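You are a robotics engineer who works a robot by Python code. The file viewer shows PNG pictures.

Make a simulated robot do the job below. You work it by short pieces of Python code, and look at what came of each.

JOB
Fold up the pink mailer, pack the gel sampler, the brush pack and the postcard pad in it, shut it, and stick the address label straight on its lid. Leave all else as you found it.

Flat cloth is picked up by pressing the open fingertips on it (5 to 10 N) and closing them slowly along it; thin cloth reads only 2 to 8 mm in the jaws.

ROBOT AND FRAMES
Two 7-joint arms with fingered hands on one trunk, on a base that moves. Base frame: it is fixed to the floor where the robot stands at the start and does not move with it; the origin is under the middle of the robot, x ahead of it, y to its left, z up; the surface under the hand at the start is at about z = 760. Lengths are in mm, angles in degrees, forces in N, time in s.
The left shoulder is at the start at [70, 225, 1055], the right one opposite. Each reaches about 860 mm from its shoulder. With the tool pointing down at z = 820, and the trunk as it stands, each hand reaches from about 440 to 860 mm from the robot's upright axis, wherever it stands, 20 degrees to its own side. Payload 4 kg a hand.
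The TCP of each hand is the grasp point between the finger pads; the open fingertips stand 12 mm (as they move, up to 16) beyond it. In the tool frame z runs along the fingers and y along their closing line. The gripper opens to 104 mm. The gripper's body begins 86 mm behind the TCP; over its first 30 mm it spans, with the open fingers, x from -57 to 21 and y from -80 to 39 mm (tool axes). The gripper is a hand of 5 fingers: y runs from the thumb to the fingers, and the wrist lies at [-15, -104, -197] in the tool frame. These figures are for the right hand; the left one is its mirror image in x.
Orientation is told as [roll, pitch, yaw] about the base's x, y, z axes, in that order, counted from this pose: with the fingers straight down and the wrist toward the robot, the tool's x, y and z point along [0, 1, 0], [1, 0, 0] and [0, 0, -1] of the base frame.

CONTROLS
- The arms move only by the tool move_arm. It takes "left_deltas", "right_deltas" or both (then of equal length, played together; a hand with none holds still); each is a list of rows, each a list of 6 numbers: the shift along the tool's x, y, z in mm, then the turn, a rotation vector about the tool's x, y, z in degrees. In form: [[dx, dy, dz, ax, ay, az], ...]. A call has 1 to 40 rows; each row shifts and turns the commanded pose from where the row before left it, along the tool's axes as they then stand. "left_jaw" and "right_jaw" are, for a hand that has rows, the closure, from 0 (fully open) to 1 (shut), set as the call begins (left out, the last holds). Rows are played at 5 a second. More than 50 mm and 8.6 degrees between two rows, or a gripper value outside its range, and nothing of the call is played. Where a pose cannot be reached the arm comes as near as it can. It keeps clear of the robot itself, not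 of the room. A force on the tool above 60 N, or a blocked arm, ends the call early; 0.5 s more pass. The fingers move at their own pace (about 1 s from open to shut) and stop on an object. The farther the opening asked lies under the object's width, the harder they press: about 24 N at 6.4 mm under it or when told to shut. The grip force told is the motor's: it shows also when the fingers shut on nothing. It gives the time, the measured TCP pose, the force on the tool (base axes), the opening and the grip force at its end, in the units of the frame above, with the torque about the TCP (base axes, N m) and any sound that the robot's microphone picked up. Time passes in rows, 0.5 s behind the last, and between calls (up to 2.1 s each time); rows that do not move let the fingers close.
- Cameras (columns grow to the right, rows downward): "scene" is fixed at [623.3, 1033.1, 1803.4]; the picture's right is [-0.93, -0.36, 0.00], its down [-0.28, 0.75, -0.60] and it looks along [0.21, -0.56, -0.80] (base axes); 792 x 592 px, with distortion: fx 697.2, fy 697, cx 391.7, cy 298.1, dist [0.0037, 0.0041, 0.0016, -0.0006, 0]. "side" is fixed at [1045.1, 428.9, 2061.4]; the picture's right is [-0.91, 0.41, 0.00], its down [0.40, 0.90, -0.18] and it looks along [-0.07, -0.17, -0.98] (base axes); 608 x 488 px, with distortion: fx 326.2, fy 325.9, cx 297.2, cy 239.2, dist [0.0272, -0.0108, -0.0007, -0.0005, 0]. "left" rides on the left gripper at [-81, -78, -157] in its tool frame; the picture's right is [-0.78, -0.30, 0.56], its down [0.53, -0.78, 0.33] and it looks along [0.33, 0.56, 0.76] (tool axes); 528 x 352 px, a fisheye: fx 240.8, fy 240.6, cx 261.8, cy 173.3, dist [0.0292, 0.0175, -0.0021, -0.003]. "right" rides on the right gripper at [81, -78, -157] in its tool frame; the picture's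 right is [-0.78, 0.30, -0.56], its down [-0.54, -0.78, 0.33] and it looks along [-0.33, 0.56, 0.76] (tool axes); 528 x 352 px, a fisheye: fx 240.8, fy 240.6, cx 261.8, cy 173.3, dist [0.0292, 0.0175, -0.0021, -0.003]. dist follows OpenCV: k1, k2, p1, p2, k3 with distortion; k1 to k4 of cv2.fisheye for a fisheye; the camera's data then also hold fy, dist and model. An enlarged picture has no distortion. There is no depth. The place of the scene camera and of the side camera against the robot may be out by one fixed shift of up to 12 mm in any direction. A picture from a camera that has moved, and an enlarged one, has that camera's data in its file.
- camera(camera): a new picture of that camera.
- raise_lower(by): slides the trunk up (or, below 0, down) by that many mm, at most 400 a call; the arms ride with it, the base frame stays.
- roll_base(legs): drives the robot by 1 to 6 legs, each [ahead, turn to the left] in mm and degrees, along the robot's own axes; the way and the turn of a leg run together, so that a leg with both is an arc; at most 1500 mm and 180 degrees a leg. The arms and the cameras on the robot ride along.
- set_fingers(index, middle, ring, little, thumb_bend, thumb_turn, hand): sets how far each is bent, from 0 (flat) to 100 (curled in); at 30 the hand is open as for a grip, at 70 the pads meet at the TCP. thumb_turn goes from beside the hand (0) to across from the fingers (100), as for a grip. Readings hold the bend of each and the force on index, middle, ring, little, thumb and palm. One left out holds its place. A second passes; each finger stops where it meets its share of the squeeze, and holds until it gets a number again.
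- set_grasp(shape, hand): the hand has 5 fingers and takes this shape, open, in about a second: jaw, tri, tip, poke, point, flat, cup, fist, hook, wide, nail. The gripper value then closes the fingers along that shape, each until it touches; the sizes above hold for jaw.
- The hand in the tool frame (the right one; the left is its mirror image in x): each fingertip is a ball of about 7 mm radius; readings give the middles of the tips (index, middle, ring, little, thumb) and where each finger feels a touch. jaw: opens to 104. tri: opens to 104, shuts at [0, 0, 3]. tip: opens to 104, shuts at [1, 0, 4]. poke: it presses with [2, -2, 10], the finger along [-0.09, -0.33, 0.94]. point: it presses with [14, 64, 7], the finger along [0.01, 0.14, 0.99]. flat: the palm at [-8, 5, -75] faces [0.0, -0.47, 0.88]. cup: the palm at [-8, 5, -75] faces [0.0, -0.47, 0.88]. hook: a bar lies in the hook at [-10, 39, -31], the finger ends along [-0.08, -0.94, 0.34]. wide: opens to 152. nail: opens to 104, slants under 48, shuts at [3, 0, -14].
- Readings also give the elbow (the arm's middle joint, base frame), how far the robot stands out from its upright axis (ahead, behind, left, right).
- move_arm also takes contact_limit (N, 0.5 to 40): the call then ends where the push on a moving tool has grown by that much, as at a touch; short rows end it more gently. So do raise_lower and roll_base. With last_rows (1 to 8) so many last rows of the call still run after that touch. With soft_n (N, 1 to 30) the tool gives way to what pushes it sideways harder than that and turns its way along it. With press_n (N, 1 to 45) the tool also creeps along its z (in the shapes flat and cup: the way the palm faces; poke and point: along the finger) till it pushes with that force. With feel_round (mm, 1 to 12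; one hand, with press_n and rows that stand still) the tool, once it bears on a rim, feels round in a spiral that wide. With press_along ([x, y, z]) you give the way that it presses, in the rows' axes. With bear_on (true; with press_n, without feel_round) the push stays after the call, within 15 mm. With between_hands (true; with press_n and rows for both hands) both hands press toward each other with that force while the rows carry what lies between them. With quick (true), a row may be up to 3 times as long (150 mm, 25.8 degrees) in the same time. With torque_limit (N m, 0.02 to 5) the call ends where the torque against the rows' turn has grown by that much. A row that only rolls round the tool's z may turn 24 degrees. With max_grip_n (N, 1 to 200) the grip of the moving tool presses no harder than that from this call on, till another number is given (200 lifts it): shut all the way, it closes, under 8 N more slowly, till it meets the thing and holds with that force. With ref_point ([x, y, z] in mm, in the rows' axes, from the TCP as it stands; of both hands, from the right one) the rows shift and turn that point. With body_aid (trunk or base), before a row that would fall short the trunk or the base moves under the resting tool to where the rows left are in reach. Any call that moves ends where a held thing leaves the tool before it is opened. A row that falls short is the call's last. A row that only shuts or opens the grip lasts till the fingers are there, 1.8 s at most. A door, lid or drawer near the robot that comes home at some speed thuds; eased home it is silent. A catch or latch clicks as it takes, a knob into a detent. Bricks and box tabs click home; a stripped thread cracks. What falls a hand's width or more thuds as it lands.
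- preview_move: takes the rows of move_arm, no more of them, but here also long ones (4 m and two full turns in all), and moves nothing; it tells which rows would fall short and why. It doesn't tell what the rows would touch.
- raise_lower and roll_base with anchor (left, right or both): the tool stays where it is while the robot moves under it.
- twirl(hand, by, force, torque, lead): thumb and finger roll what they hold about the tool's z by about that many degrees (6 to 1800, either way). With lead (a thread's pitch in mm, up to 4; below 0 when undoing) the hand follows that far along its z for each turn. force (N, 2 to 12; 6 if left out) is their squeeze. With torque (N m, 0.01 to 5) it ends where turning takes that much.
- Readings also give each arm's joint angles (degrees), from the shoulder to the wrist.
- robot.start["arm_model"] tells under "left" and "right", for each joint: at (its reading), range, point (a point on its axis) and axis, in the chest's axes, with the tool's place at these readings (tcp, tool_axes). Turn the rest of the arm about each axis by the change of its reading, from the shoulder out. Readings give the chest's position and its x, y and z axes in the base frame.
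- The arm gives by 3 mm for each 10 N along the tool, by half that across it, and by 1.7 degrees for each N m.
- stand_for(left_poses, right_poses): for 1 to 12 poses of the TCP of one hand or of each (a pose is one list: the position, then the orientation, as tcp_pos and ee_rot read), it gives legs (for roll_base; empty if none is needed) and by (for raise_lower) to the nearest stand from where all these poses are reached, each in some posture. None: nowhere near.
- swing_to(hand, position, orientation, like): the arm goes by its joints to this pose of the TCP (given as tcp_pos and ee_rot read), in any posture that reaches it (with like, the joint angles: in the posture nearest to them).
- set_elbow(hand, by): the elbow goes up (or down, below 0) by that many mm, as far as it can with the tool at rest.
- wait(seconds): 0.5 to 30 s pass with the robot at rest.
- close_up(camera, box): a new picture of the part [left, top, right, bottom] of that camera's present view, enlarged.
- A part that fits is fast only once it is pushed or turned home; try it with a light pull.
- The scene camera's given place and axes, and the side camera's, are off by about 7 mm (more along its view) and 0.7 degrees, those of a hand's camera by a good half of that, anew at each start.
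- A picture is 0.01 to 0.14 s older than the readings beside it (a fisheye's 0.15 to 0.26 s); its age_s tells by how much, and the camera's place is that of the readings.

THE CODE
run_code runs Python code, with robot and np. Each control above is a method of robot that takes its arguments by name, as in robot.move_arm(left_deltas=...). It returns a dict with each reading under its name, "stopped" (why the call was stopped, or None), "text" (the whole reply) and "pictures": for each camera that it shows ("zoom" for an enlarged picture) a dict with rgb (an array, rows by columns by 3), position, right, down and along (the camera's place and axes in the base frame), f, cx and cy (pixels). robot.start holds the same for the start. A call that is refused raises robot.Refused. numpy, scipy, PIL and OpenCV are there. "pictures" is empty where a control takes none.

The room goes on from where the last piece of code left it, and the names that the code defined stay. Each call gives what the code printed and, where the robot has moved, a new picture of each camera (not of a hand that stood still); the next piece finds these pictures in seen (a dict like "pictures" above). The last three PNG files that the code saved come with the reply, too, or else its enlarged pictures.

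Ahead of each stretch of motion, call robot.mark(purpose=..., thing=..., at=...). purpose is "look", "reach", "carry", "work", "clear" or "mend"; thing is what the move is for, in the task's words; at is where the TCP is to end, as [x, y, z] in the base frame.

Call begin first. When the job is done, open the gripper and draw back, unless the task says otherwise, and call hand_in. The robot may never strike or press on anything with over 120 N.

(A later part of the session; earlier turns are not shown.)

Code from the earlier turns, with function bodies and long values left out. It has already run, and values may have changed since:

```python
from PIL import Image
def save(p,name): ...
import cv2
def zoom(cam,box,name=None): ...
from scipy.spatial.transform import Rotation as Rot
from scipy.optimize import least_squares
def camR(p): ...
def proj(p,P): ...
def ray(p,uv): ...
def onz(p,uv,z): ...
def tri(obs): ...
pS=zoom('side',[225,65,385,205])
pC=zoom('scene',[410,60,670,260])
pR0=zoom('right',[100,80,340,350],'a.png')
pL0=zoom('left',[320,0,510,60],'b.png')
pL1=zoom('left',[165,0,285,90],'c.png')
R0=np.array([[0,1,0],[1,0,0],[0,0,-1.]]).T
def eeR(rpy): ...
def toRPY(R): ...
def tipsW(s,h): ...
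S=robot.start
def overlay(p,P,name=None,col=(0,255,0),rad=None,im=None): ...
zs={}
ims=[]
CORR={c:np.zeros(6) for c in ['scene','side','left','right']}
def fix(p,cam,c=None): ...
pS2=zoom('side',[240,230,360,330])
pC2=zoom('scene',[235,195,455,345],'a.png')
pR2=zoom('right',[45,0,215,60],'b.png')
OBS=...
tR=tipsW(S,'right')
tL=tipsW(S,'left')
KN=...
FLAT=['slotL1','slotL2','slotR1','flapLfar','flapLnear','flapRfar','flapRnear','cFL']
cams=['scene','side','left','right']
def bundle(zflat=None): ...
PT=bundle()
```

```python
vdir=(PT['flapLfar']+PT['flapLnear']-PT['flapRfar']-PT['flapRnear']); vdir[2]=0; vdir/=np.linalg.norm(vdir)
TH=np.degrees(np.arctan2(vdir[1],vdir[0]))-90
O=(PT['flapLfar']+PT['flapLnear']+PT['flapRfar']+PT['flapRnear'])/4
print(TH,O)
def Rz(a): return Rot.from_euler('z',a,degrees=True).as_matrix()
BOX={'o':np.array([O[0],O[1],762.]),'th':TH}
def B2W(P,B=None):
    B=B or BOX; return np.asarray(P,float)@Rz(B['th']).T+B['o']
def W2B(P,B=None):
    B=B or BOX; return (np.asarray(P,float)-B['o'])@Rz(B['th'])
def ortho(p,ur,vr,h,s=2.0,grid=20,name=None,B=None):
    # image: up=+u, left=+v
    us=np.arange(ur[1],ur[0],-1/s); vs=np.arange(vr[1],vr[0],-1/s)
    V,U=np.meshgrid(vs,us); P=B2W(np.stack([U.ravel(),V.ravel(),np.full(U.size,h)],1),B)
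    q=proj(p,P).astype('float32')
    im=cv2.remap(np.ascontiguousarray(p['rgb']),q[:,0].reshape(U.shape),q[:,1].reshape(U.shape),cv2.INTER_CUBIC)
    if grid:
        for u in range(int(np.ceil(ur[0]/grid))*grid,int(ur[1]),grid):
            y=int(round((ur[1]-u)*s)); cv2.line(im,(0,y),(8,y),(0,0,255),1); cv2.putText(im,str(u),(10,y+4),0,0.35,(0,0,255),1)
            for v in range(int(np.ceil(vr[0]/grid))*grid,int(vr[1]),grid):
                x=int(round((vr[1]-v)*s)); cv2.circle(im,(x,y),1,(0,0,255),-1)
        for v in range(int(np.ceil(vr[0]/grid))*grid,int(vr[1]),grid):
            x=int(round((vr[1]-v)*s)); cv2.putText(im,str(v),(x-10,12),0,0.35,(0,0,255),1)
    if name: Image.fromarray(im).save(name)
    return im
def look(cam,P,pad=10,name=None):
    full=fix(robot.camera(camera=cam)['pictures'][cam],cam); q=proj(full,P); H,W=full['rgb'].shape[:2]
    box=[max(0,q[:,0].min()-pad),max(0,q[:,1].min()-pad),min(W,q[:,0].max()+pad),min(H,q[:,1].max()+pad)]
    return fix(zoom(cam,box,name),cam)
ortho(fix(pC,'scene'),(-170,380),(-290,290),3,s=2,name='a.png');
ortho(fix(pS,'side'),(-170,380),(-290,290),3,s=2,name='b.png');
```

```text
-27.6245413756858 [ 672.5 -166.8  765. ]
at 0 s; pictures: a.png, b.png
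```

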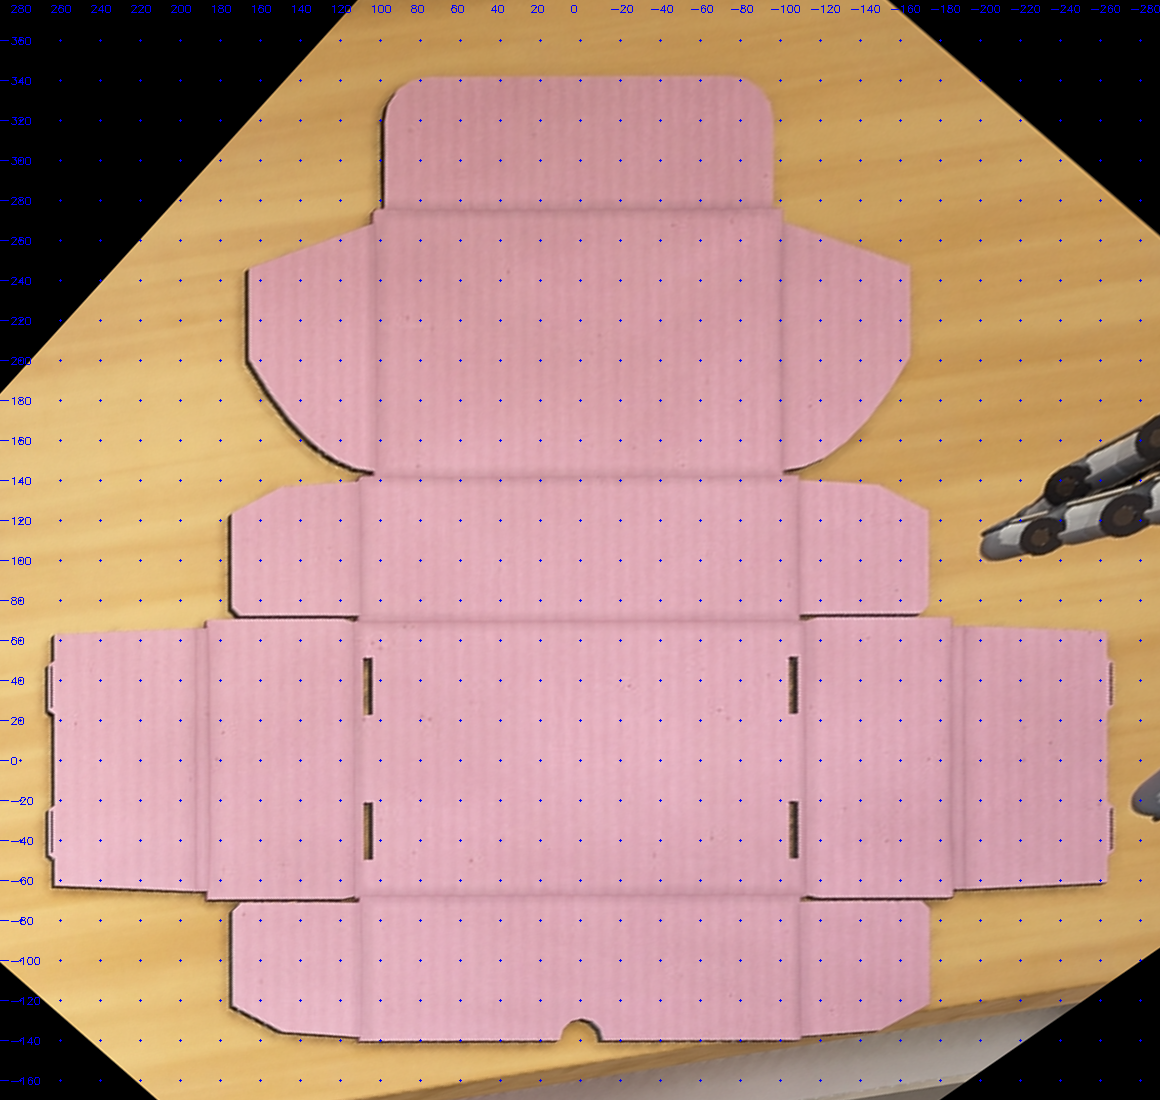

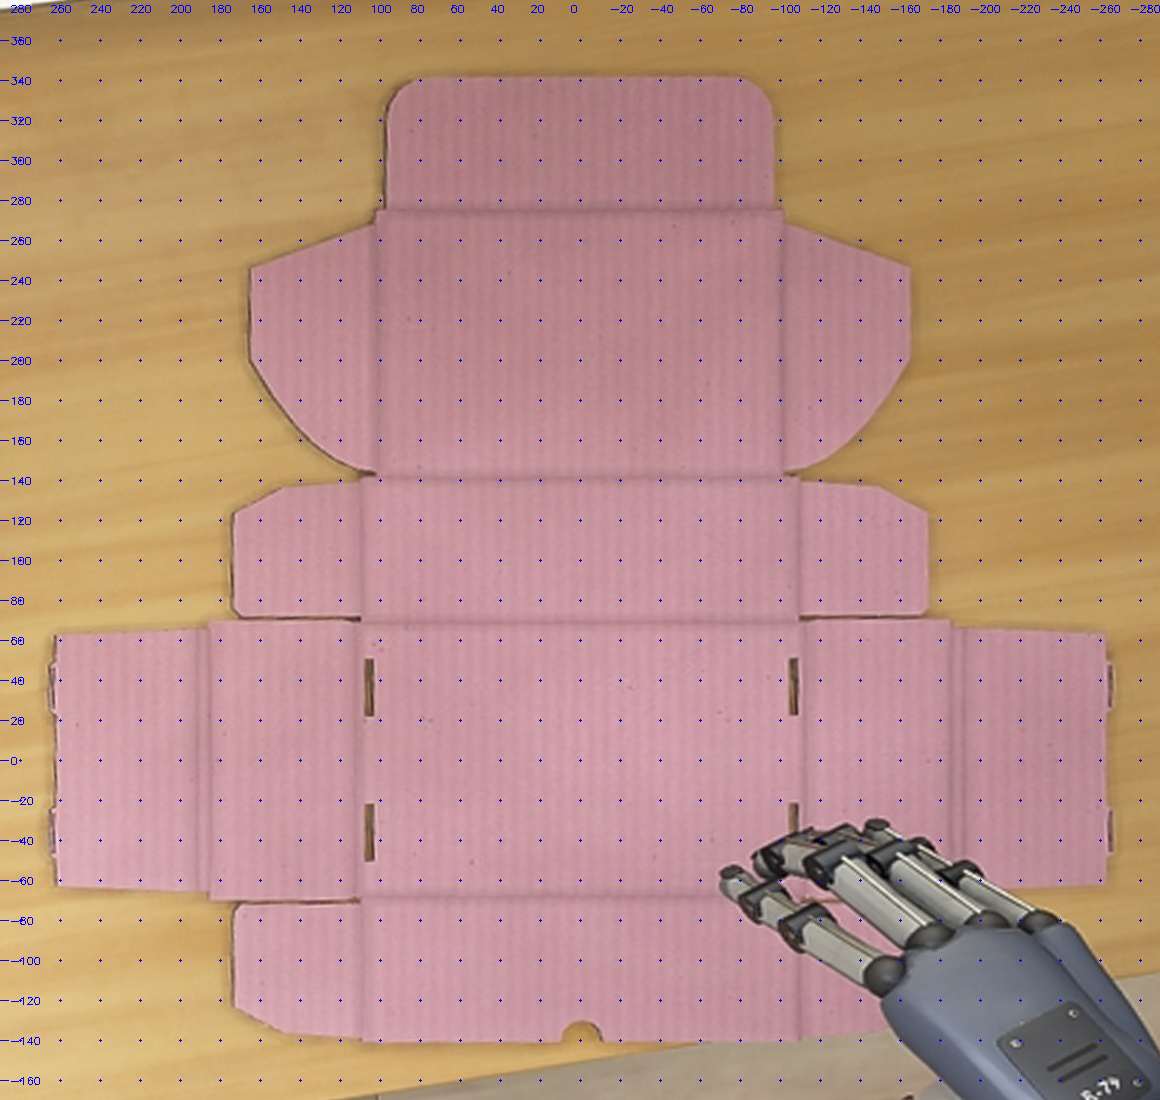

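```python
zoom('left',[325,0,413,30],'a.png')
zoom('scene',[420,120,552,250],'b.png')
zoom('left',[215,135,275,175],'c.png')
```

```text
at 0 s; pictures: a.png, b.png, c.png
```

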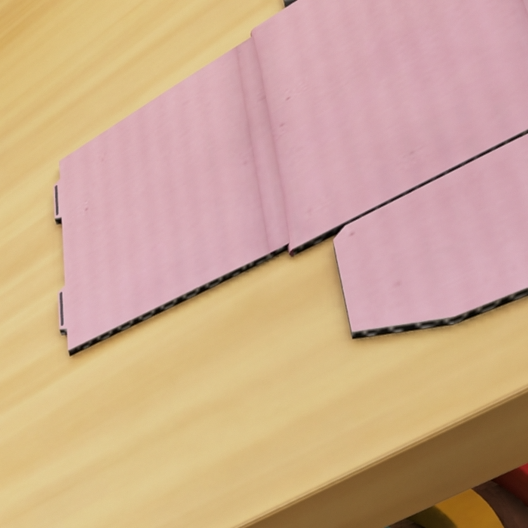

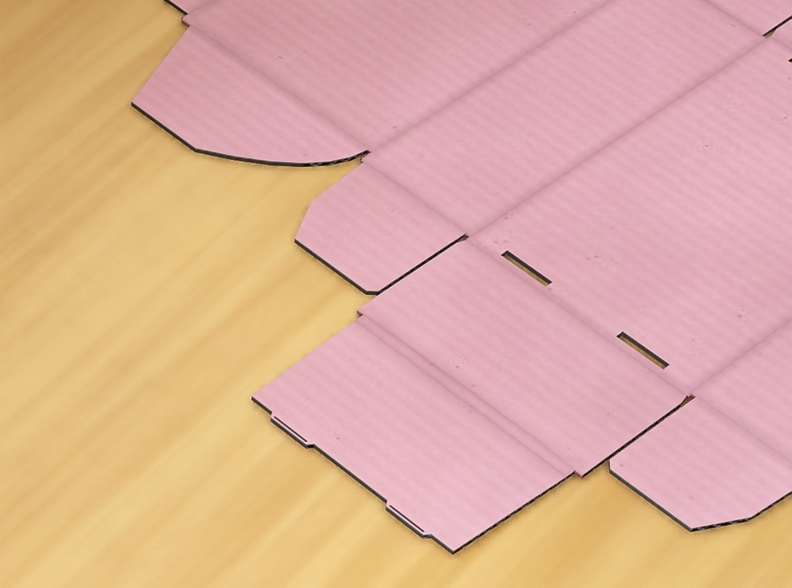

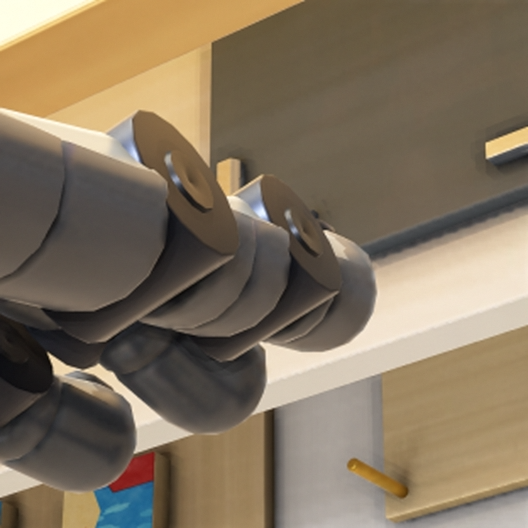

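```python
def toTool(s,h,P): return (np.asarray(P)-np.array(s[h+'_tcp_pos']))@eeR(s[h+'_ee_rot'])
def onplane(p,uv,P0,n):
    d=ray(p,uv); o=np.asarray(p['position'],float); t=((np.asarray(P0)-o)@n)/(d@n); return o+d*t[:,None]
a=fix(zs['scene','right'],'scene'); b=fix(zs['side','right'],'side'); c=fix(zs['right','right'],'right')
for n,ob in {'iMCP':[(a,(295,168)),(b,(277,199))],'mMCP':[(a,(297,122)),(b,(256,172))],'iPIP':[(a,(214,287)),(b,(252,248))],'iDIP':[(a,(171,340)),(b,(230,279))],'itip':[(a,(146,361)),(b,(210,286))],
             'cam':[(a,(765,120)),(b,(568,127))]}.items():
    X,e=tri(ob); print(n,toTool(S,'right',X),e)
T=np.array(S['right_tcp_pos']); Rr=eeR(S['right_ee_rot'])
for n,uv,x in [('tbase',(513,163),0),('tMCP',(513,300),0),('tIP',(515,392),8),('ttip',(521,433),0),('tnail',(545,453),0),('tnail0',(549,420),0),('inail',(121,371),6),('inail0',(128,345),6),('mPIP',(165,223),-3),('mDIP',(138,298),-3)]:
    print(n,toTool(S,'right',onplane(a,uv,T+Rr[:,0]*x,Rr[:,0])[0]))
a=fix(zs['scene','left'],'scene'); b=fix(zs['side','left'],'side')
for n,ob in {'iMCP':[(a,(1163-792,105)),(b,(848-608,215))],'mMCP':[(a,(1143-792,170)),(b,(859-608,248))],'rMCP':[(a,(1152-792,235)),(b,(884-608,277))],'lMCP':[(a,(1177-792,303)),(b,(915-608,294))],'plate':[(a,(1330-792,100)),(b,(932-608,191))],'plate2':[(a,(1453-792,168)),(b,(1007-608,202))]}.items():
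    X,e=tri(ob); print('L',n,toTool(S,'left',X),e)
AM=robot.start['arm_model']
def fk(h,q,full=False):
    m=AM[h]; R=np.eye(3); t=np.zeros(3); pts=[];axs=[]
    for i in range(7):
        ax=np.array(m['axis'][i]); ax=ax/np.linalg.norm(ax); p=np.array(m['point'][i])
        pts.append(R@p+t); axs.append(R@ax)
        Ri=Rot.from_rotvec(ax*np.radians(q[i]-m['at'][i])).as_matrix()
        t=t+R@(p-Ri@p); R=R@Ri
    P=R@np.array(m['tcp'])+t; Rt=R@np.array(m['tool_axes']).T
    return (P,Rt,np.array(pts),np.array(axs)) if full else (P,Rt)
for h in('left','right'):
    P,Rt,pts,axs=fk(h,np.zeros(7),True); print(h,P,'\n',np.round(Rt,2).tolist(),'\n',pts,np.round(axs,2).tolist())
zoom('scene',[560,50,630,110],'a.png');zoom('scene',[620,70,680,125],'b.png')
```

```text
iMCP [ 14.6  30.8 -80.1] [0.2, 0.2]
mMCP [ -4.3  34.7 -82.6] [0.7, 0.7]
iPIP [ 15.6  42.1 -36.6] [2.2, 2.2]
iDIP [ 15.6  51.8 -13.3] [0.3, 0.3]
itip [ 6.5 58.2  3.1] [0.2, 0.2]
cam [  87.6  -84.  -171.7] [0.5, 0.5]
tbase [  0.  -29.5 -87.7]
tMCP [  0.  -42.8 -42.8]
tIP [  8.  -52.3 -17.1]
ttip [  0.  -58.8   2.5]
tnail [  0.  -67.8   7.6]
tnail0 [  0.  -65.3  -4.4]
inail [ 6.  64.8  9.1]
inail0 [ 6.  64.8 -0.9]
mPIP [ -3.   64.  -40.6]
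mDIP [ -3.   66.  -12.2]
L iMCP [-10.6  34.  -85.5] [0.2, 0.2]
L mMCP [  9.3  35.5 -81.9] [0.6, 0.6]
L rMCP [ 30.9  31.2 -83.8] [1.0, 1.0]
L lMCP [ 48.   21.  -83.2] [0.6, 0.6]
L plate [   0.5    1.1 -117.6] [0.5, 0.5]
L plate2 [  25.2  -25.  -133.7] [0.4, 0.4]
left [  34.7  209.9 -860.3] 
 [[0.0, 0.8, -0.6], [1.0, -0.0, 0.0], [0.0, -0.6, -0.8]] 
 [[  69.8  154.9    0.1]
 [  69.8  224.9    0.1]
 [  69.9  224.9  -98.9]
 [  89.9  224.9 -329.9]
 [  69.9  224.9 -429. ]
 [  70.   224.9 -639.9]
 [  70.   224.9 -694.9]] [[0.0, -1.0, -0.0], [1.0, 0.0, 0.0], [-0.0, -0.0, 1.0], [-0.0, -1.0, -0.0], [-0.0, -0.0, 1.0], [-0.0, -1.0, -0.0], [-0.0, -0.0, 1.0]]
right [  34.6 -210.  -860.3] 
 [[-0.0, 0.8, -0.6], [1.0, 0.0, 0.0], [0.0, -0.6, -0.8]] 
 [[  69.8 -155.1    0.1]
 [  69.8 -225.1    0.1]
 [  69.7 -225.1  -98.9]
 [  89.8 -225.1 -329.9]
 [  69.8 -225.1 -429.1]
 [  69.9 -225.1 -640. ]
 [  69.9 -225.1 -694.9]] [[0.0, -1.0, -0.0], [-1.0, 0.0, -0.0], [0.0, 0.0, -1.0], [0.0, -1.0, -0.0], [0.0, 0.0, -1.0], [0.0, -1.0, -0.0], [0.0, 0.0, -1.0]]
at 0 s; pictures: a.png, b.png
```

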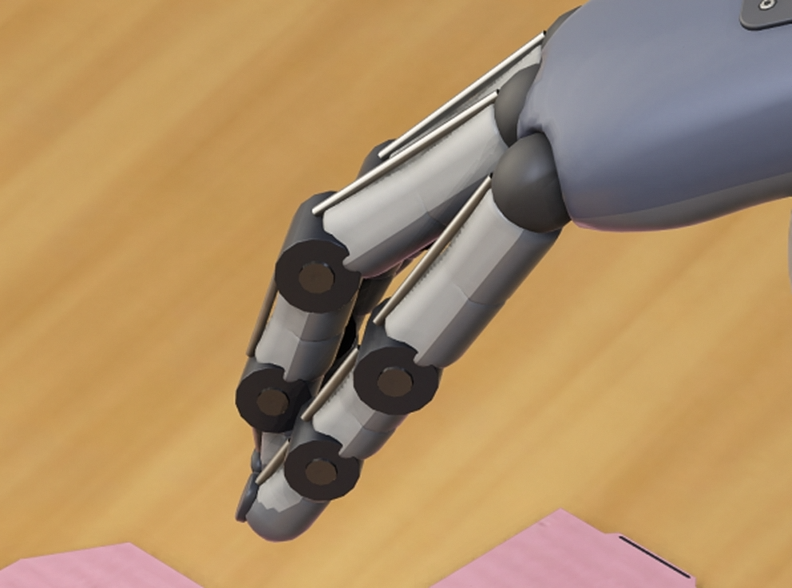

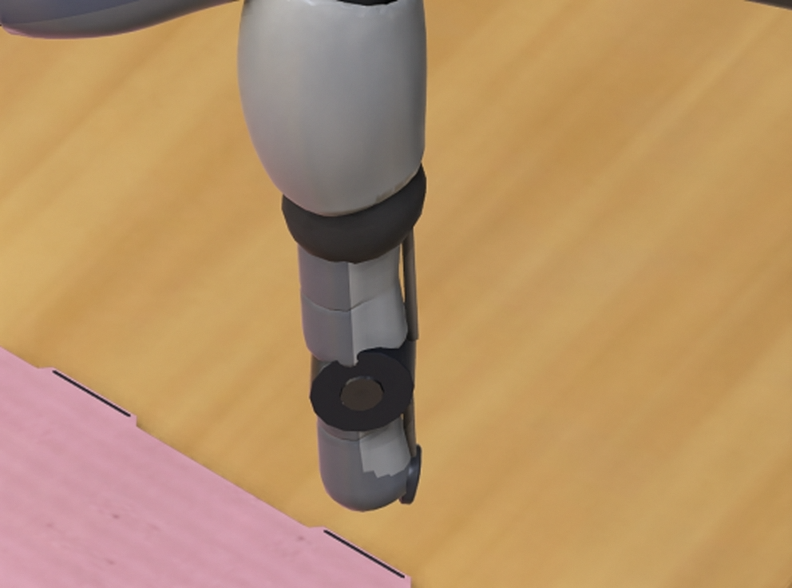

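```python
pf=fix(robot.camera(camera='side')['pictures']['side'],'side'); pc=fix(robot.camera(camera='scene')['pictures']['scene'],'scene')
TB={'o':np.array([0,0,762.]),'th':-18.8}
a=ortho(pf,(200,1200),(-550,1400),0,s=0.75,grid=100,B=TB); b=ortho(pc,(200,1200),(-550,1400),0,s=0.75,grid=100,B=TB)
Image.fromarray(a).save('a.png');Image.fromarray(b).save('b.png')
p1=look('scene',B2W([[480,-350,0],[600,-350,0],[480,450,0],[600,450,0]],TB))
ortho(p1,(480,640),(-350,450),0,s=2,grid=20,B=TB,name='c.png');
print(W2B(BOX['o'],TB))
```

```text
[690.4  58.8   0. ]
at 0 s; pictures: a.png, b.png, c.png
```

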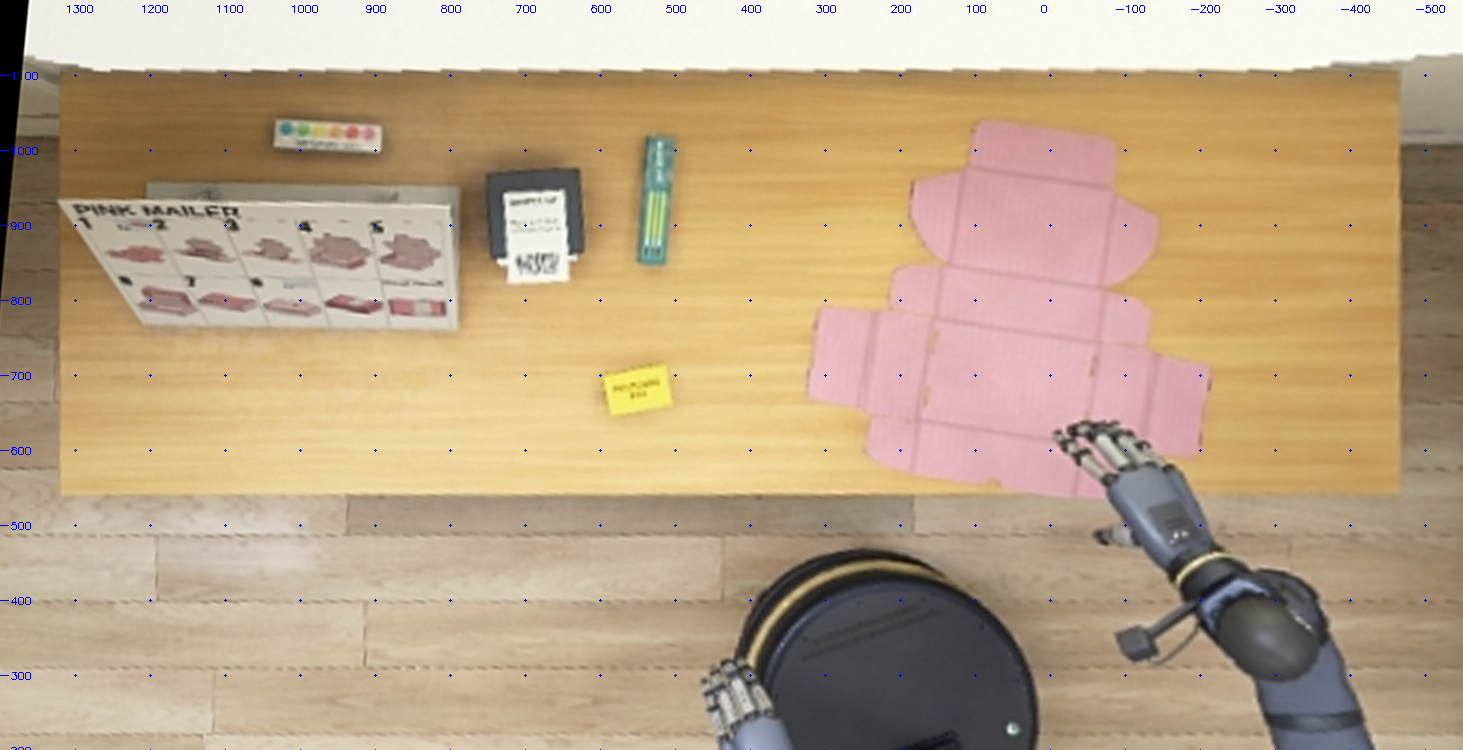

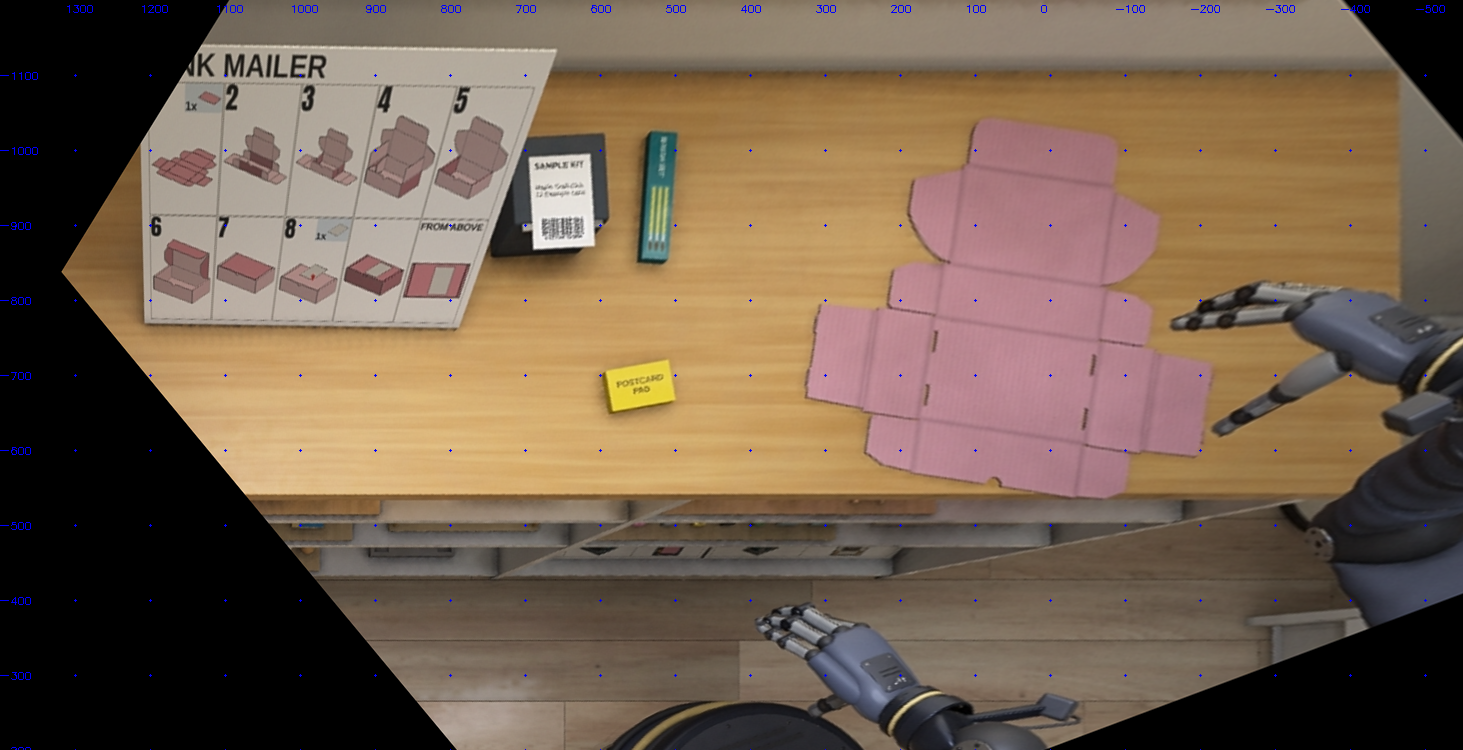

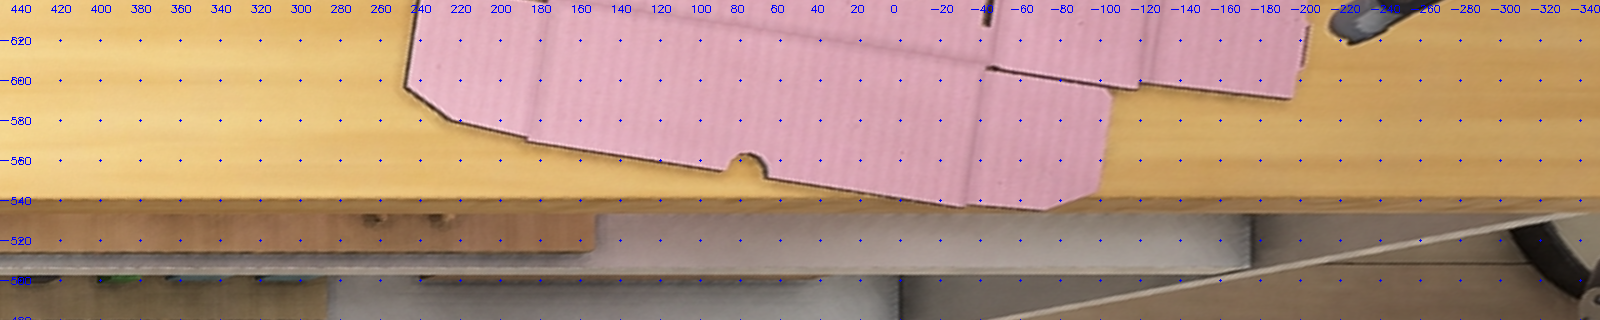

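```python
def ik(h,P,R,q0,iters=60):
    lo=np.array(AM[h]['range'])[:,0];hi=np.array(AM[h]['range'])[:,1]; q=np.array(q0,float)
    for it in range(iters):
        p,r,pts,axs=fk(h,q,True); e=np.r_[(P-p)/200,Rot.from_matrix(R@r.T).as_rotvec()]
        if np.linalg.norm(e)<2e-3: return q,True
        J=np.vstack([np.cross(axs,p-pts).T/200,axs.T]); w=np.ones(7)
        for k in range(3):
            Jw=J*w; dq=w*(Jw.T@np.linalg.solve(Jw@Jw.T+0.003*np.eye(6),e))
            bad=((q<=lo+0.01)&(dq<0))|((q>=hi-0.01)&(dq>0))
            if not bad.any(): break
            w[bad]=0
        dq=np.degrees(dq); dq*=min(1,20/max(np.abs(dq).max(),1e-9)); q=np.clip(q+dq,lo,hi)
    return q,False
SEEDS=[[20,20,0,90,0,-30,0],[30,60,-30,90,30,-60,30],[50,20,-30,90,60,-60,0],[0,45,-20,110,-40,-50,40],[30,30,-30,80,90,50,-60],[40,70,-70,80,0,40,0]]
def margin(h,q):
    r=np.array(AM[h]['range']); return np.minimum(q-r[:,0],r[:,1]-q).min()
def bestik(h,P,R):
    best=(-99,None)
    for s in SEEDS:
        q,ok=ik(h,P,R,s,40)
        if ok and margin(h,q)>best[0]: best=(margin(h,q),q)
    return best
key={'Ldrag0':('left',(60,30,5),(0,11,-9)),'Lhold':('left',(-50,-20,5),(0,11,0)),'Lsee':('left',(-50,-20,0),(0,-12,0)),
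'Rdust0':('right',(140,-230,60),(0,0,60)),'Rdust1':('right',(20,-235,150),(0,0,80)),'Lhold2':('left',(5,45,12),(0,0,-90)),
'Rfront':('right',(-235,-30,0),(0,-10,0)),'Rears':('right',(0,-150,30),(0,0,0)),'Rside':('right',(-160,-165,0),(0,-10,0)),'Rroll':('right',(0,-170,120),(0,0,90)),'Rpinch':('right',(0,-110,25),(0,0,90))}
for D,rise in [(520,0),(520,150),(480,150),(520,280),(480,280),(440,280)]:
    out=[]
    for k,(h,P,rpy) in key.items():
        m,q=bestik(h,np.array(P)+[D,0,762-1054.6-rise],eeR(rpy)); out.append('%s:%d'%(k,m))
    print(D,rise,' '.join(out))
```

```text
520 0 Ldrag0:37 Lhold:4 Lsee:17 Rdust0:39 Rdust1:44 Lhold2:40 Rfront:-99 Rears:20 Rside:-99 Rroll:44 Rpinch:39
520 150 Ldrag0:38 Lhold:25 Lsee:33 Rdust0:51 Rdust1:42 Lhold2:50 Rfront:18 Rears:36 Rside:14 Rroll:52 Rpinch:57
480 150 Ldrag0:39 Lhold:22 Lsee:34 Rdust0:58 Rdust1:46 Lhold2:54 Rfront:17 Rears:29 Rside:11 Rroll:44 Rpinch:53
520 280 Ldrag0:27 Lhold:27 Lsee:28 Rdust0:-99 Rdust1:58 Lhold2:39 Rfront:40 Rears:48 Rside:40 Rroll:59 Rpinch:49
480 280 Ldrag0:30 Lhold:29 Lsee:29 Rdust0:41 Rdust1:58 Lhold2:45 Rfront:41 Rears:49 Rside:37 Rroll:58 Rpinch:53
440 280 Ldrag0:33 Lhold:31 Lsee:31 Rdust0:57 Rdust1:49 Lhold2:50 Rfront:42 Rears:43 Rside:35 Rroll:49 Rpinch:57
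at 0 s; pictures: none, as the robot has not moved
```

```python
ST={'s':robot.start}
CMD={}
def pose(h,s=None):
    s=s or ST['s']; return np.array(s[h+'_tcp_pos'],float),eeR(s[h+'_ee_rot'])
def sync(h=None):
    for k in ([h] if h else ['left','right']): CMD[k]=pose(k)
def rep(r,hands=('left','right'),B=None):
    ST['s']=r; B=B or BOX
    print('t',r.get('time'),'stopped:',r['stopped'])
    for h in hands:
        P,R=pose(h); 
        print(' ',h,'tcpB',W2B(P,B),'rpyB',toRPY(Rz(-B['th'])@R),'F_B',np.array(r[h+'_contact_force'])@Rz(B['th']),'w',r[h+'_width'],'g',r[h+'_grasp_force'],'ff',r[h+'_finger forces'])
    for k in r:
        if 'sound' in k or 'heard' in k or 'mean' in k: print('  ',k,r[k])
    return r
sync()
robot.mark(purpose='reach',thing='pink mailer',at=[690,-150,800])
r=robot.roll_base(legs=[[102,-18.8]]); print(r['text']); ST['s']=r
r=robot.raise_lower(by=230,anchor='both'); rep(r,B=TB)
r=robot.set_fingers(index=10,middle=10,ring=10,little=10,thumb_bend=70,thumb_turn=100,hand='left'); rep(r,B=TB)
r=robot.set_grasp(shape='flat',hand='right'); print(r['text']); ST['s']=r
sync()
```

```text
time: 1.8
left_tcp_pos: [607.7, 140.7, 880.5]
left_ee_rot: [0.0, 0.1, -18.8]
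left_contact_force: [0.2, -0.6, -0.6]
left_wrist_torque: [0.01, 0.02, 0.07]
left_width: 103.9
left_grasp_force: 0.0
left_shape: jaw
left_bend: [30.0, 30.0, 30.0, 30.0, 30.0, 97.0]
left_finger forces: [0.1, 0.1, 0.1, 0.0, 0.0, 0.0]
left_fingertips: [[-5.4, 58.3, 2.5], [10.9, 59.1, 3.5], [28.2, 59.9, -0.1], [42.9, 56.7, -18.8], [0.2, -58.9, 1.8]]
left_joint angles: [20.0, 49.2, 3.7, 136.5, 50.7, -106.6, 32.9]
left_elbow: [406.3, 379.2, 859.8]
right_tcp_pos: [635.9, -311.4, 987.4]
right_ee_rot: [0.0, 0.0, -18.6]
right_contact_force: [-0.1, -0.6, 0.1]
right_wrist_torque: [0.02, 0.0, 0.0]
right_width: 103.3
right_grasp_force: 0.1
right_shape: jaw
right_bend: [30.0, 30.0, 30.0, 30.0, 30.0, 97.0]
right_finger forces: [0.1, 0.1, 0.0, 0.0, 0.1, 0.0]
right_fingertips: [[6.8, 58.6, 2.6], [-10.7, 58.5, 3.7], [-28.6, 58.1, 0.3], [-43.8, 57.1, -18.4], [0.2, -59.4, 2.1]]
right_joint angles: [68.0, 12.7, -32.2, 96.3, 28.7, -115.2, 36.7]
right_elbow: [365.9, -408.8, 949.5]
trunk travel left (down, up): [-550.0, 390.0]
robot x, y, heading: [101.5, -20.0, -18.6]
stands out: [677.0, 270.0, 556.0, 358.0]
chest position: [101.7, -16.7, 1054.4]
chest axes: [[0.9474, -0.3201, -0.0008], [0.3201, 0.9474, 0.0004], [0.0006, -0.0007, 1.0]]
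t 5.7 stopped: None
  left tcpB [529.1 327.1 118.2] rpyB [0. 0. 0.] F_B [-0.3 -0.7  0.3] w 103.9 g 0.0 ff [0.0, 0.0, 0.0, 0.0, 0.1, 0.0]
  right tcpB [701.9 -90.4 222.8] rpyB [ 0.  -0.1  0.2] F_B [-0.1  1.  -0.3] w 103.3 g 0.0 ff [0.0, 0.0, 0.1, 0.0, 0.0, 0.0]
t 6.9 stopped: None
  left tcpB [528.6 327.5 118.9] rpyB [0. 0. 0.] F_B [-0.1 -0.3  0.7] w 64.8 g 0.0 ff [0.0, 0.1, 0.0, 0.1, 0.0, 0.0]
  right tcpB [701.3 -89.  224.5] rpyB [ 0.  -0.1  0.1] F_B [1.5 0.7 0. ] w 103.3 g 0.1 ff [0.0, 0.0, 0.1, 0.0, 0.0, 0.0]
   left_mean force [0.08, 0.38, -0.08]
   right_mean force [-0.04, 0.15, 0.25]
time: 7.8
left_tcp_pos: [606.0, 139.7, 881.0]
left_ee_rot: [0.0, 0.0, -18.8]
left_contact_force: [-0.1, 0.2, 0.8]
left_wrist_torque: [0.04, 0.03, -0.01]
left_width: 75.6
left_grasp_force: 0.1
left_shape: fingers
left_bend: [14.0, 10.0, 10.0, 9.0, 81.0, 100.0]
left_finger forces: [0.0, 0.0, 0.0, 0.0, 0.0, 0.0]
left_fingertips: [[-8.5, 78.4, -7.8], [11.2, 91.7, -6.6], [30.5, 86.1, -13.1], [49.7, 70.8, -30.9], [-0.8, -10.4, 2.7]]
left_joint angles: [-11.8, 38.0, -2.5, 122.7, 23.6, -68.5, 22.9]
left_elbow: [269.8, 376.0, 1024.2]
right_tcp_pos: [635.3, -310.2, 986.6]
right_ee_rot: [0.0, -0.1, -18.7]
right_contact_force: [0.2, -0.3, -0.2]
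right_wrist_torque: [0.02, 0.01, 0.01]
right_width: 0.0
right_grasp_force: 0.0
right_shape: flat
right_bend: [1.0, 2.0, 3.0, 4.0, 33.0, 16.0]
right_finger forces: [0.0, 0.0, 0.0, 0.1, 0.0, 0.1]
right_fingertips: [[11.6, 92.8, -20.2], [-11.8, 103.5, -16.2], [-31.8, 94.1, -20.3], [-54.0, 72.9, -32.0], [48.9, 51.3, -43.9]]
right_joint angles: [41.6, 18.8, -40.0, 98.2, 17.3, -89.5, 40.4]
right_elbow: [277.9, -414.9, 1058.5]
trunk travel left (down, up): [-780.0, 160.0]
robot x, y, heading: [101.5, -20.0, -18.6]
stands out: [714.0, 270.0, 504.0, 394.0]
chest position: [101.7, -16.4, 1283.6]
chest axes: [[0.9473, -0.3203, -0.0001], [0.3203, 0.9473, -0.0001], [0.0002, 0.0, 1.0]]
at 8 s; pictures: scene, right, left, side
```

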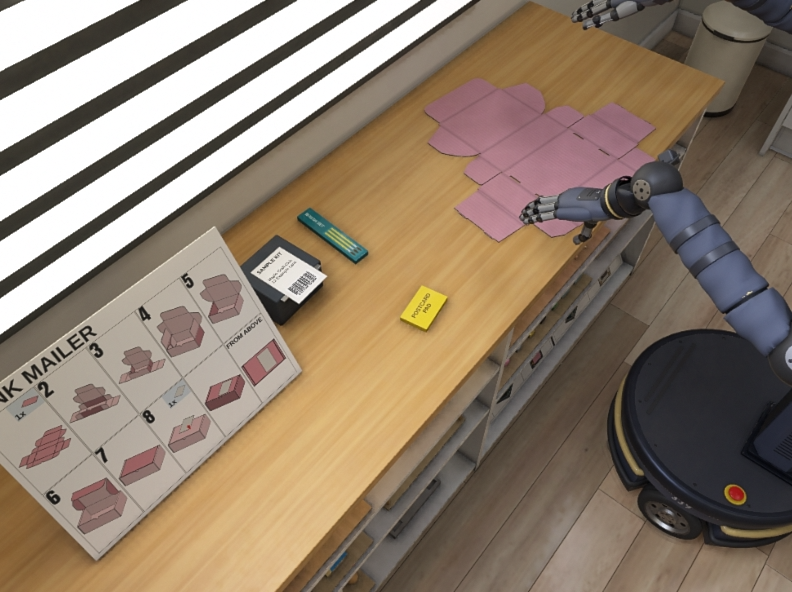

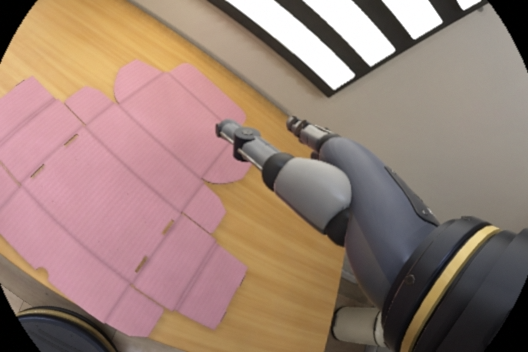

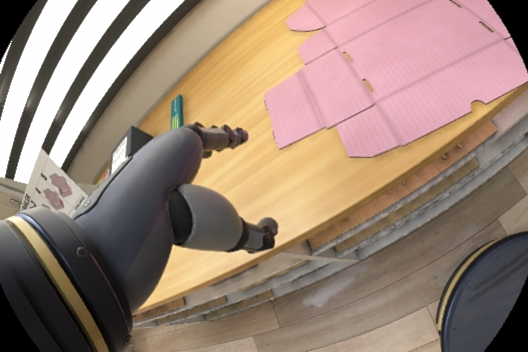

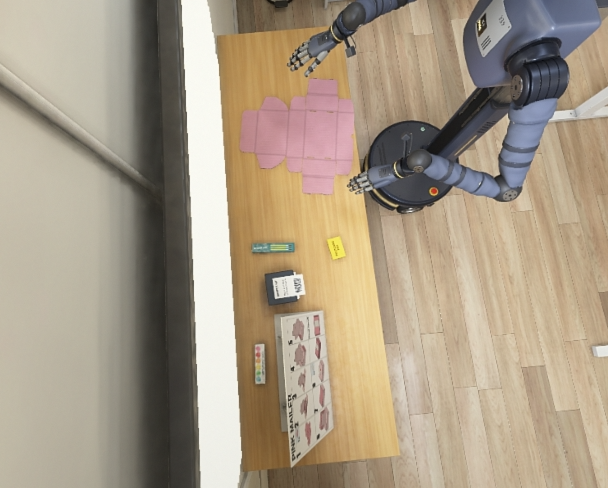

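```python
from scipy.interpolate import PchipInterpolator
from scipy.spatial.transform import Slerp
def path(start,wps,vmax=35,wmax=7.0,n=None,ease=True):
    L=[start]+list(wps); P=np.array([w[0] for w in L],float); Rs=Rot.from_matrix([w[1] for w in L])
    d=[max(np.linalg.norm(P[i+1]-P[i])/vmax,np.degrees((Rs[i].inv()*Rs[i+1]).magnitude())/wmax,1e-3) for i in range(len(L)-1)]
    s=np.r_[0,np.cumsum(d)]; T=s[-1]
    if n is None: n=int(np.ceil(T+(2 if ease else 0)))
    f=PchipInterpolator(s,P) if len(L)>2 else (lambda x:P[0]+np.outer(x/T,P[1]-P[0])); sl=Slerp(s,Rs)
    w=np.ones(n)
    if ease and n>=5: w[0]=w[-1]=0.35; w[1]=w[-2]=0.75
    x=np.minimum(np.cumsum(w)/w.sum()*T,T)
    return list(zip(f(x),sl(x).as_matrix()))
def torows(start,ps):
    out=[];P,R=start
    for p,r in ps:
        out.append([float(v) for v in np.r_[R.T@(p-P),Rot.from_matrix(R.T@r).as_rotvec(degrees=True)]]); P,R=p,r
    return out
def play(left=None,right=None,hold=0,B=None,preview=False,quiet=False,**kw):
    seq={h:list(p) for h,p in(('left',left),('right',right)) if p is not None}
    n=max(len(p) for p in seq.values())+hold
    for h in seq:
        if not seq[h]: seq[h]=[CMD[h]]
        seq[h]+= [seq[h][-1]]*(n-len(seq[h]))
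    a={h+'_deltas':torows(CMD[h],p) for h,p in seq.items()}
    if preview:
        r=robot.preview_move(**a); print(n,'rows:',r['text']); return r
    r=robot.move_arm(**a,**kw); ST['s']=r
    for h in seq:
        if r['stopped'] or 'press_n' in kw or 'soft_n' in kw: sync(h)
        else: CMD[h]=seq[h][-1]
    if not quiet:
        rep(r,tuple(seq),B)
        for h in seq: print('   err',h,(pose(h)[0]-seq[h][-1][0])@Rz((B or BOX)['th']),round(np.degrees(Rot.from_matrix(pose(h)[1].T@seq[h][-1][1]).magnitude()),1))
    known=('time','left_','right_','trunk','robot x','stands','chest')
    for l in r['text'].split('\n'):
        if not l.startswith(known): print('   >>',l)
    return r
def PB(pt,rpy,ref=(0,0,0),B=None):
    # pose whose tool point ref lies at box point pt; rpy in box frame (or a matrix)
    B=B or BOX; Rb=eeR(rpy) if np.ndim(rpy)==1 else np.asarray(rpy)
    R=Rz(B['th'])@Rb; return B2W(pt,B)-R@np.asarray(ref,float),R
def tips(h): return np.array(ST['s'][h+'_fingertips'],float)
def tipsB(h,B=None): return W2B(tipsW(ST['s'],h),B)
def level(n,yaw):
    # orientation (box frame) in which the tool vector n points straight down
    n=np.asarray(n,float)/np.linalg.norm(n); ax=np.cross(n,[0,0,1.]); a=np.arcsin(np.linalg.norm(ax))
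    return eeR([0,0,yaw])@Rot.from_rotvec(ax/np.linalg.norm(ax)*a).as_matrix()
tl=tips('left'); nL=np.cross(tl[0]-tl[4],tl[1]-tl[4]); nL*=np.sign(nL[2])
RbL=level(nL,-28); thumbL=tl[4].copy()
goal=PB((-56,82,22),RbL,thumbL)
print(W2B(goal[0]+tl@goal[1].T))
pa=path(CMD['left'],[PB((-70,110,75),RbL,thumbL),goal])
play(left=pa,preview=True)
robot.mark(purpose='reach',thing='pink mailer',at=PB((-56,82,9),RbL,thumbL)[0].tolist())
play(left=pa)
r=play(left=path(CMD['left'],[PB((-56,82,0),RbL,thumbL)],vmax=2,ease=False),contact_limit=3)
print(tipsB('left'))
```

```text
[[ 19.   32.6  22. ]
 [ 39.9  43.9  22. ]
 [ 44.3  62.2  31.5]
 [ 40.4  83.1  53.2]
 [-56.   82.   22. ]]
10 rows: every row is in reach
left fingertips at the last pose, as now bent (base frame): [[706.0, -147.0, 784.0], [730.0, -146.0, 784.0], [743.0, -131.0, 793.0], [749.0, -111.0, 814.0], [663.0, -66.0, 784.0]]
t 10.2 stopped: None
  left tcpB [-45.2  78.3  23.4] rpyB [  7.6   5.9 -27.5] F_B [0.7 0.5 0.8] w 93.5 g 0.1 ff [0.0, 0.1, 0.0, 0.0, 0.0, 0.0]
   err left [ 1.2  0.8 -0.3] 0.2
   >> left joints allow a turn about the tool's z of: [90.0, -70.0]
t 12.3 stopped: stopped in row 8 (left hand): the force on the tool changed by as much as was asked; the commanded pose now lies on the row's line, as far along as the tool got
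  left tcpB [-45.   77.7  13.2] rpyB [  7.6   5.8 -27.5] F_B [-0.   0.2 -0.1] w 103.9 g 0.0 ff [0.1, 0.1, 0.0, 0.0, 0.0, 0.0]
   err left [ 1.4  0.2 11.5] 0.3
   >> left joints allow a turn about the tool's z of: [80.0, -70.0]
   >> stopped in row 8 (left hand): the force on the tool changed by as much as was asked; the commanded pose now lies on the row's line, as far along as the tool got
[[ 24.6  28.4  15.6]
 [ 41.7  43.6  12.6]
 [ 45.7  62.7  21.4]
 [ 41.7  83.5  43.1]
 [-72.8  95.2  10.6]]
at 12 s; pictures: scene, left, side
```

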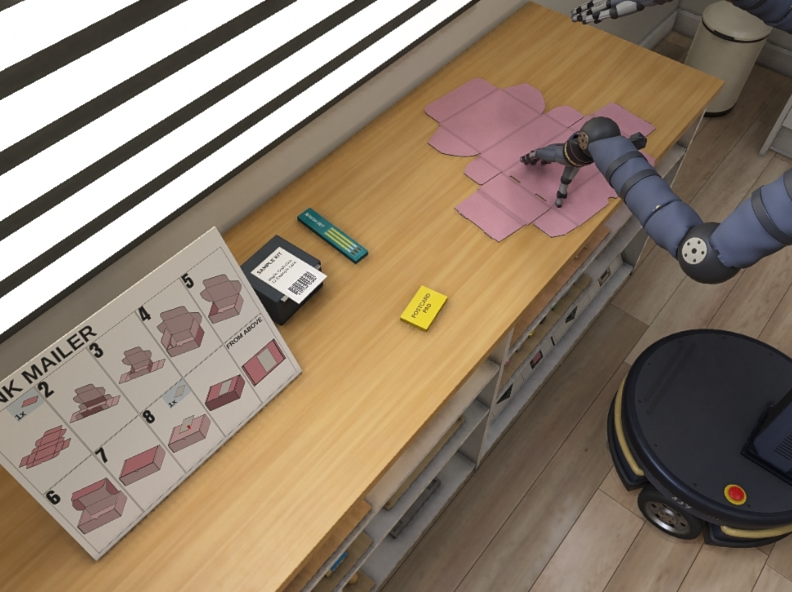

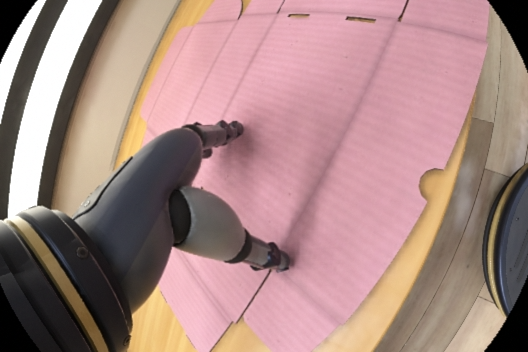

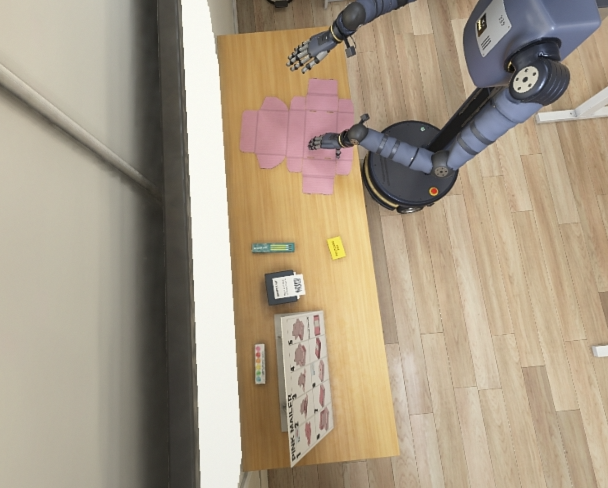

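```python
print(ST['s']['text'])
p=look('scene',np.vstack([tipsW(ST['s'],'left'),pose('left')[0]+[0,0,150]]),pad=20); overlay(p,tipsW(ST['s'],'left'),'a.png',rad=7);
p=fix(seen['left'],'left'); p=look('left',tipsW(ST['s'],'left'),pad=50); overlay(p,tipsW(ST['s'],'left'),'b.png',rad=7);
```

```text
time: 12.3
left_tcp_pos: [668.7, -77.1, 775.2]
left_ee_rot: [7.6, 5.8, -55.1]
left_contact_force: [0.1, 0.2, -0.1]
left_wrist_torque: [-0.02, -0.02, 0.02]
left_width: 103.9
left_grasp_force: 0.0
left_shape: fingers
left_bend: [10.0, 10.0, 10.0, 9.0, 33.0, 100.0]
left_finger forces: [0.1, 0.1, 0.0, 0.0, 0.0, 0.0]
left_fingertips: [[-10.1, 83.8, -12.4], [10.8, 92.2, -7.4], [30.5, 86.1, -13.1], [49.7, 70.8, -30.9], [1.9, -32.3, 6.2]]
left_joint angles: [23.6, 18.0, -36.9, 80.1, 24.2, -58.3, -7.6]
left_elbow: [403.8, 211.7, 996.3]
right_tcp_pos: [635.2, -310.3, 986.6]
right_ee_rot: [0.0, -0.1, -18.7]
right_contact_force: [-0.1, -0.4, 0.2]
right_wrist_torque: [0.0, -0.02, -0.01]
right_width: 0.0
right_grasp_force: 0.0
right_shape: flat
right_bend: [1.0, 0.0, 0.0, 1.0, 70.0, 0.0]
right_finger forces: [0.1, 0.0, 0.1, 0.1, 0.0, 0.0]
right_fingertips: [[10.5, 94.4, -21.2], [-10.1, 106.5, -18.6], [-33.7, 97.8, -23.8], [-54.9, 74.2, -34.3], [40.7, 56.4, -47.1]]
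right_joint angles: [41.6, 18.8, -40.0, 98.2, 17.3, -89.5, 40.4]
right_elbow: [277.9, -414.9, 1058.5]
left joints allow a turn about the tool's z of: [80.0, -70.0]
trunk travel left (down, up): [-779.0, 161.0]
robot x, y, heading: [101.5, -20.0, -18.6]
stands out: [717.0, 270.0, 393.0, 394.0]
chest position: [101.6, -16.4, 1283.5]
chest axes: [[0.9473, -0.3203, -0.0001], [0.3203, 0.9473, 0.0], [0.0001, 0.0, 1.0]]
stopped in row 8 (left hand): the force on the tool changed by as much as was asked; the commanded pose now lies on the row's line, as far along as the tool got
at 12 s; pictures: a.png, b.png
```

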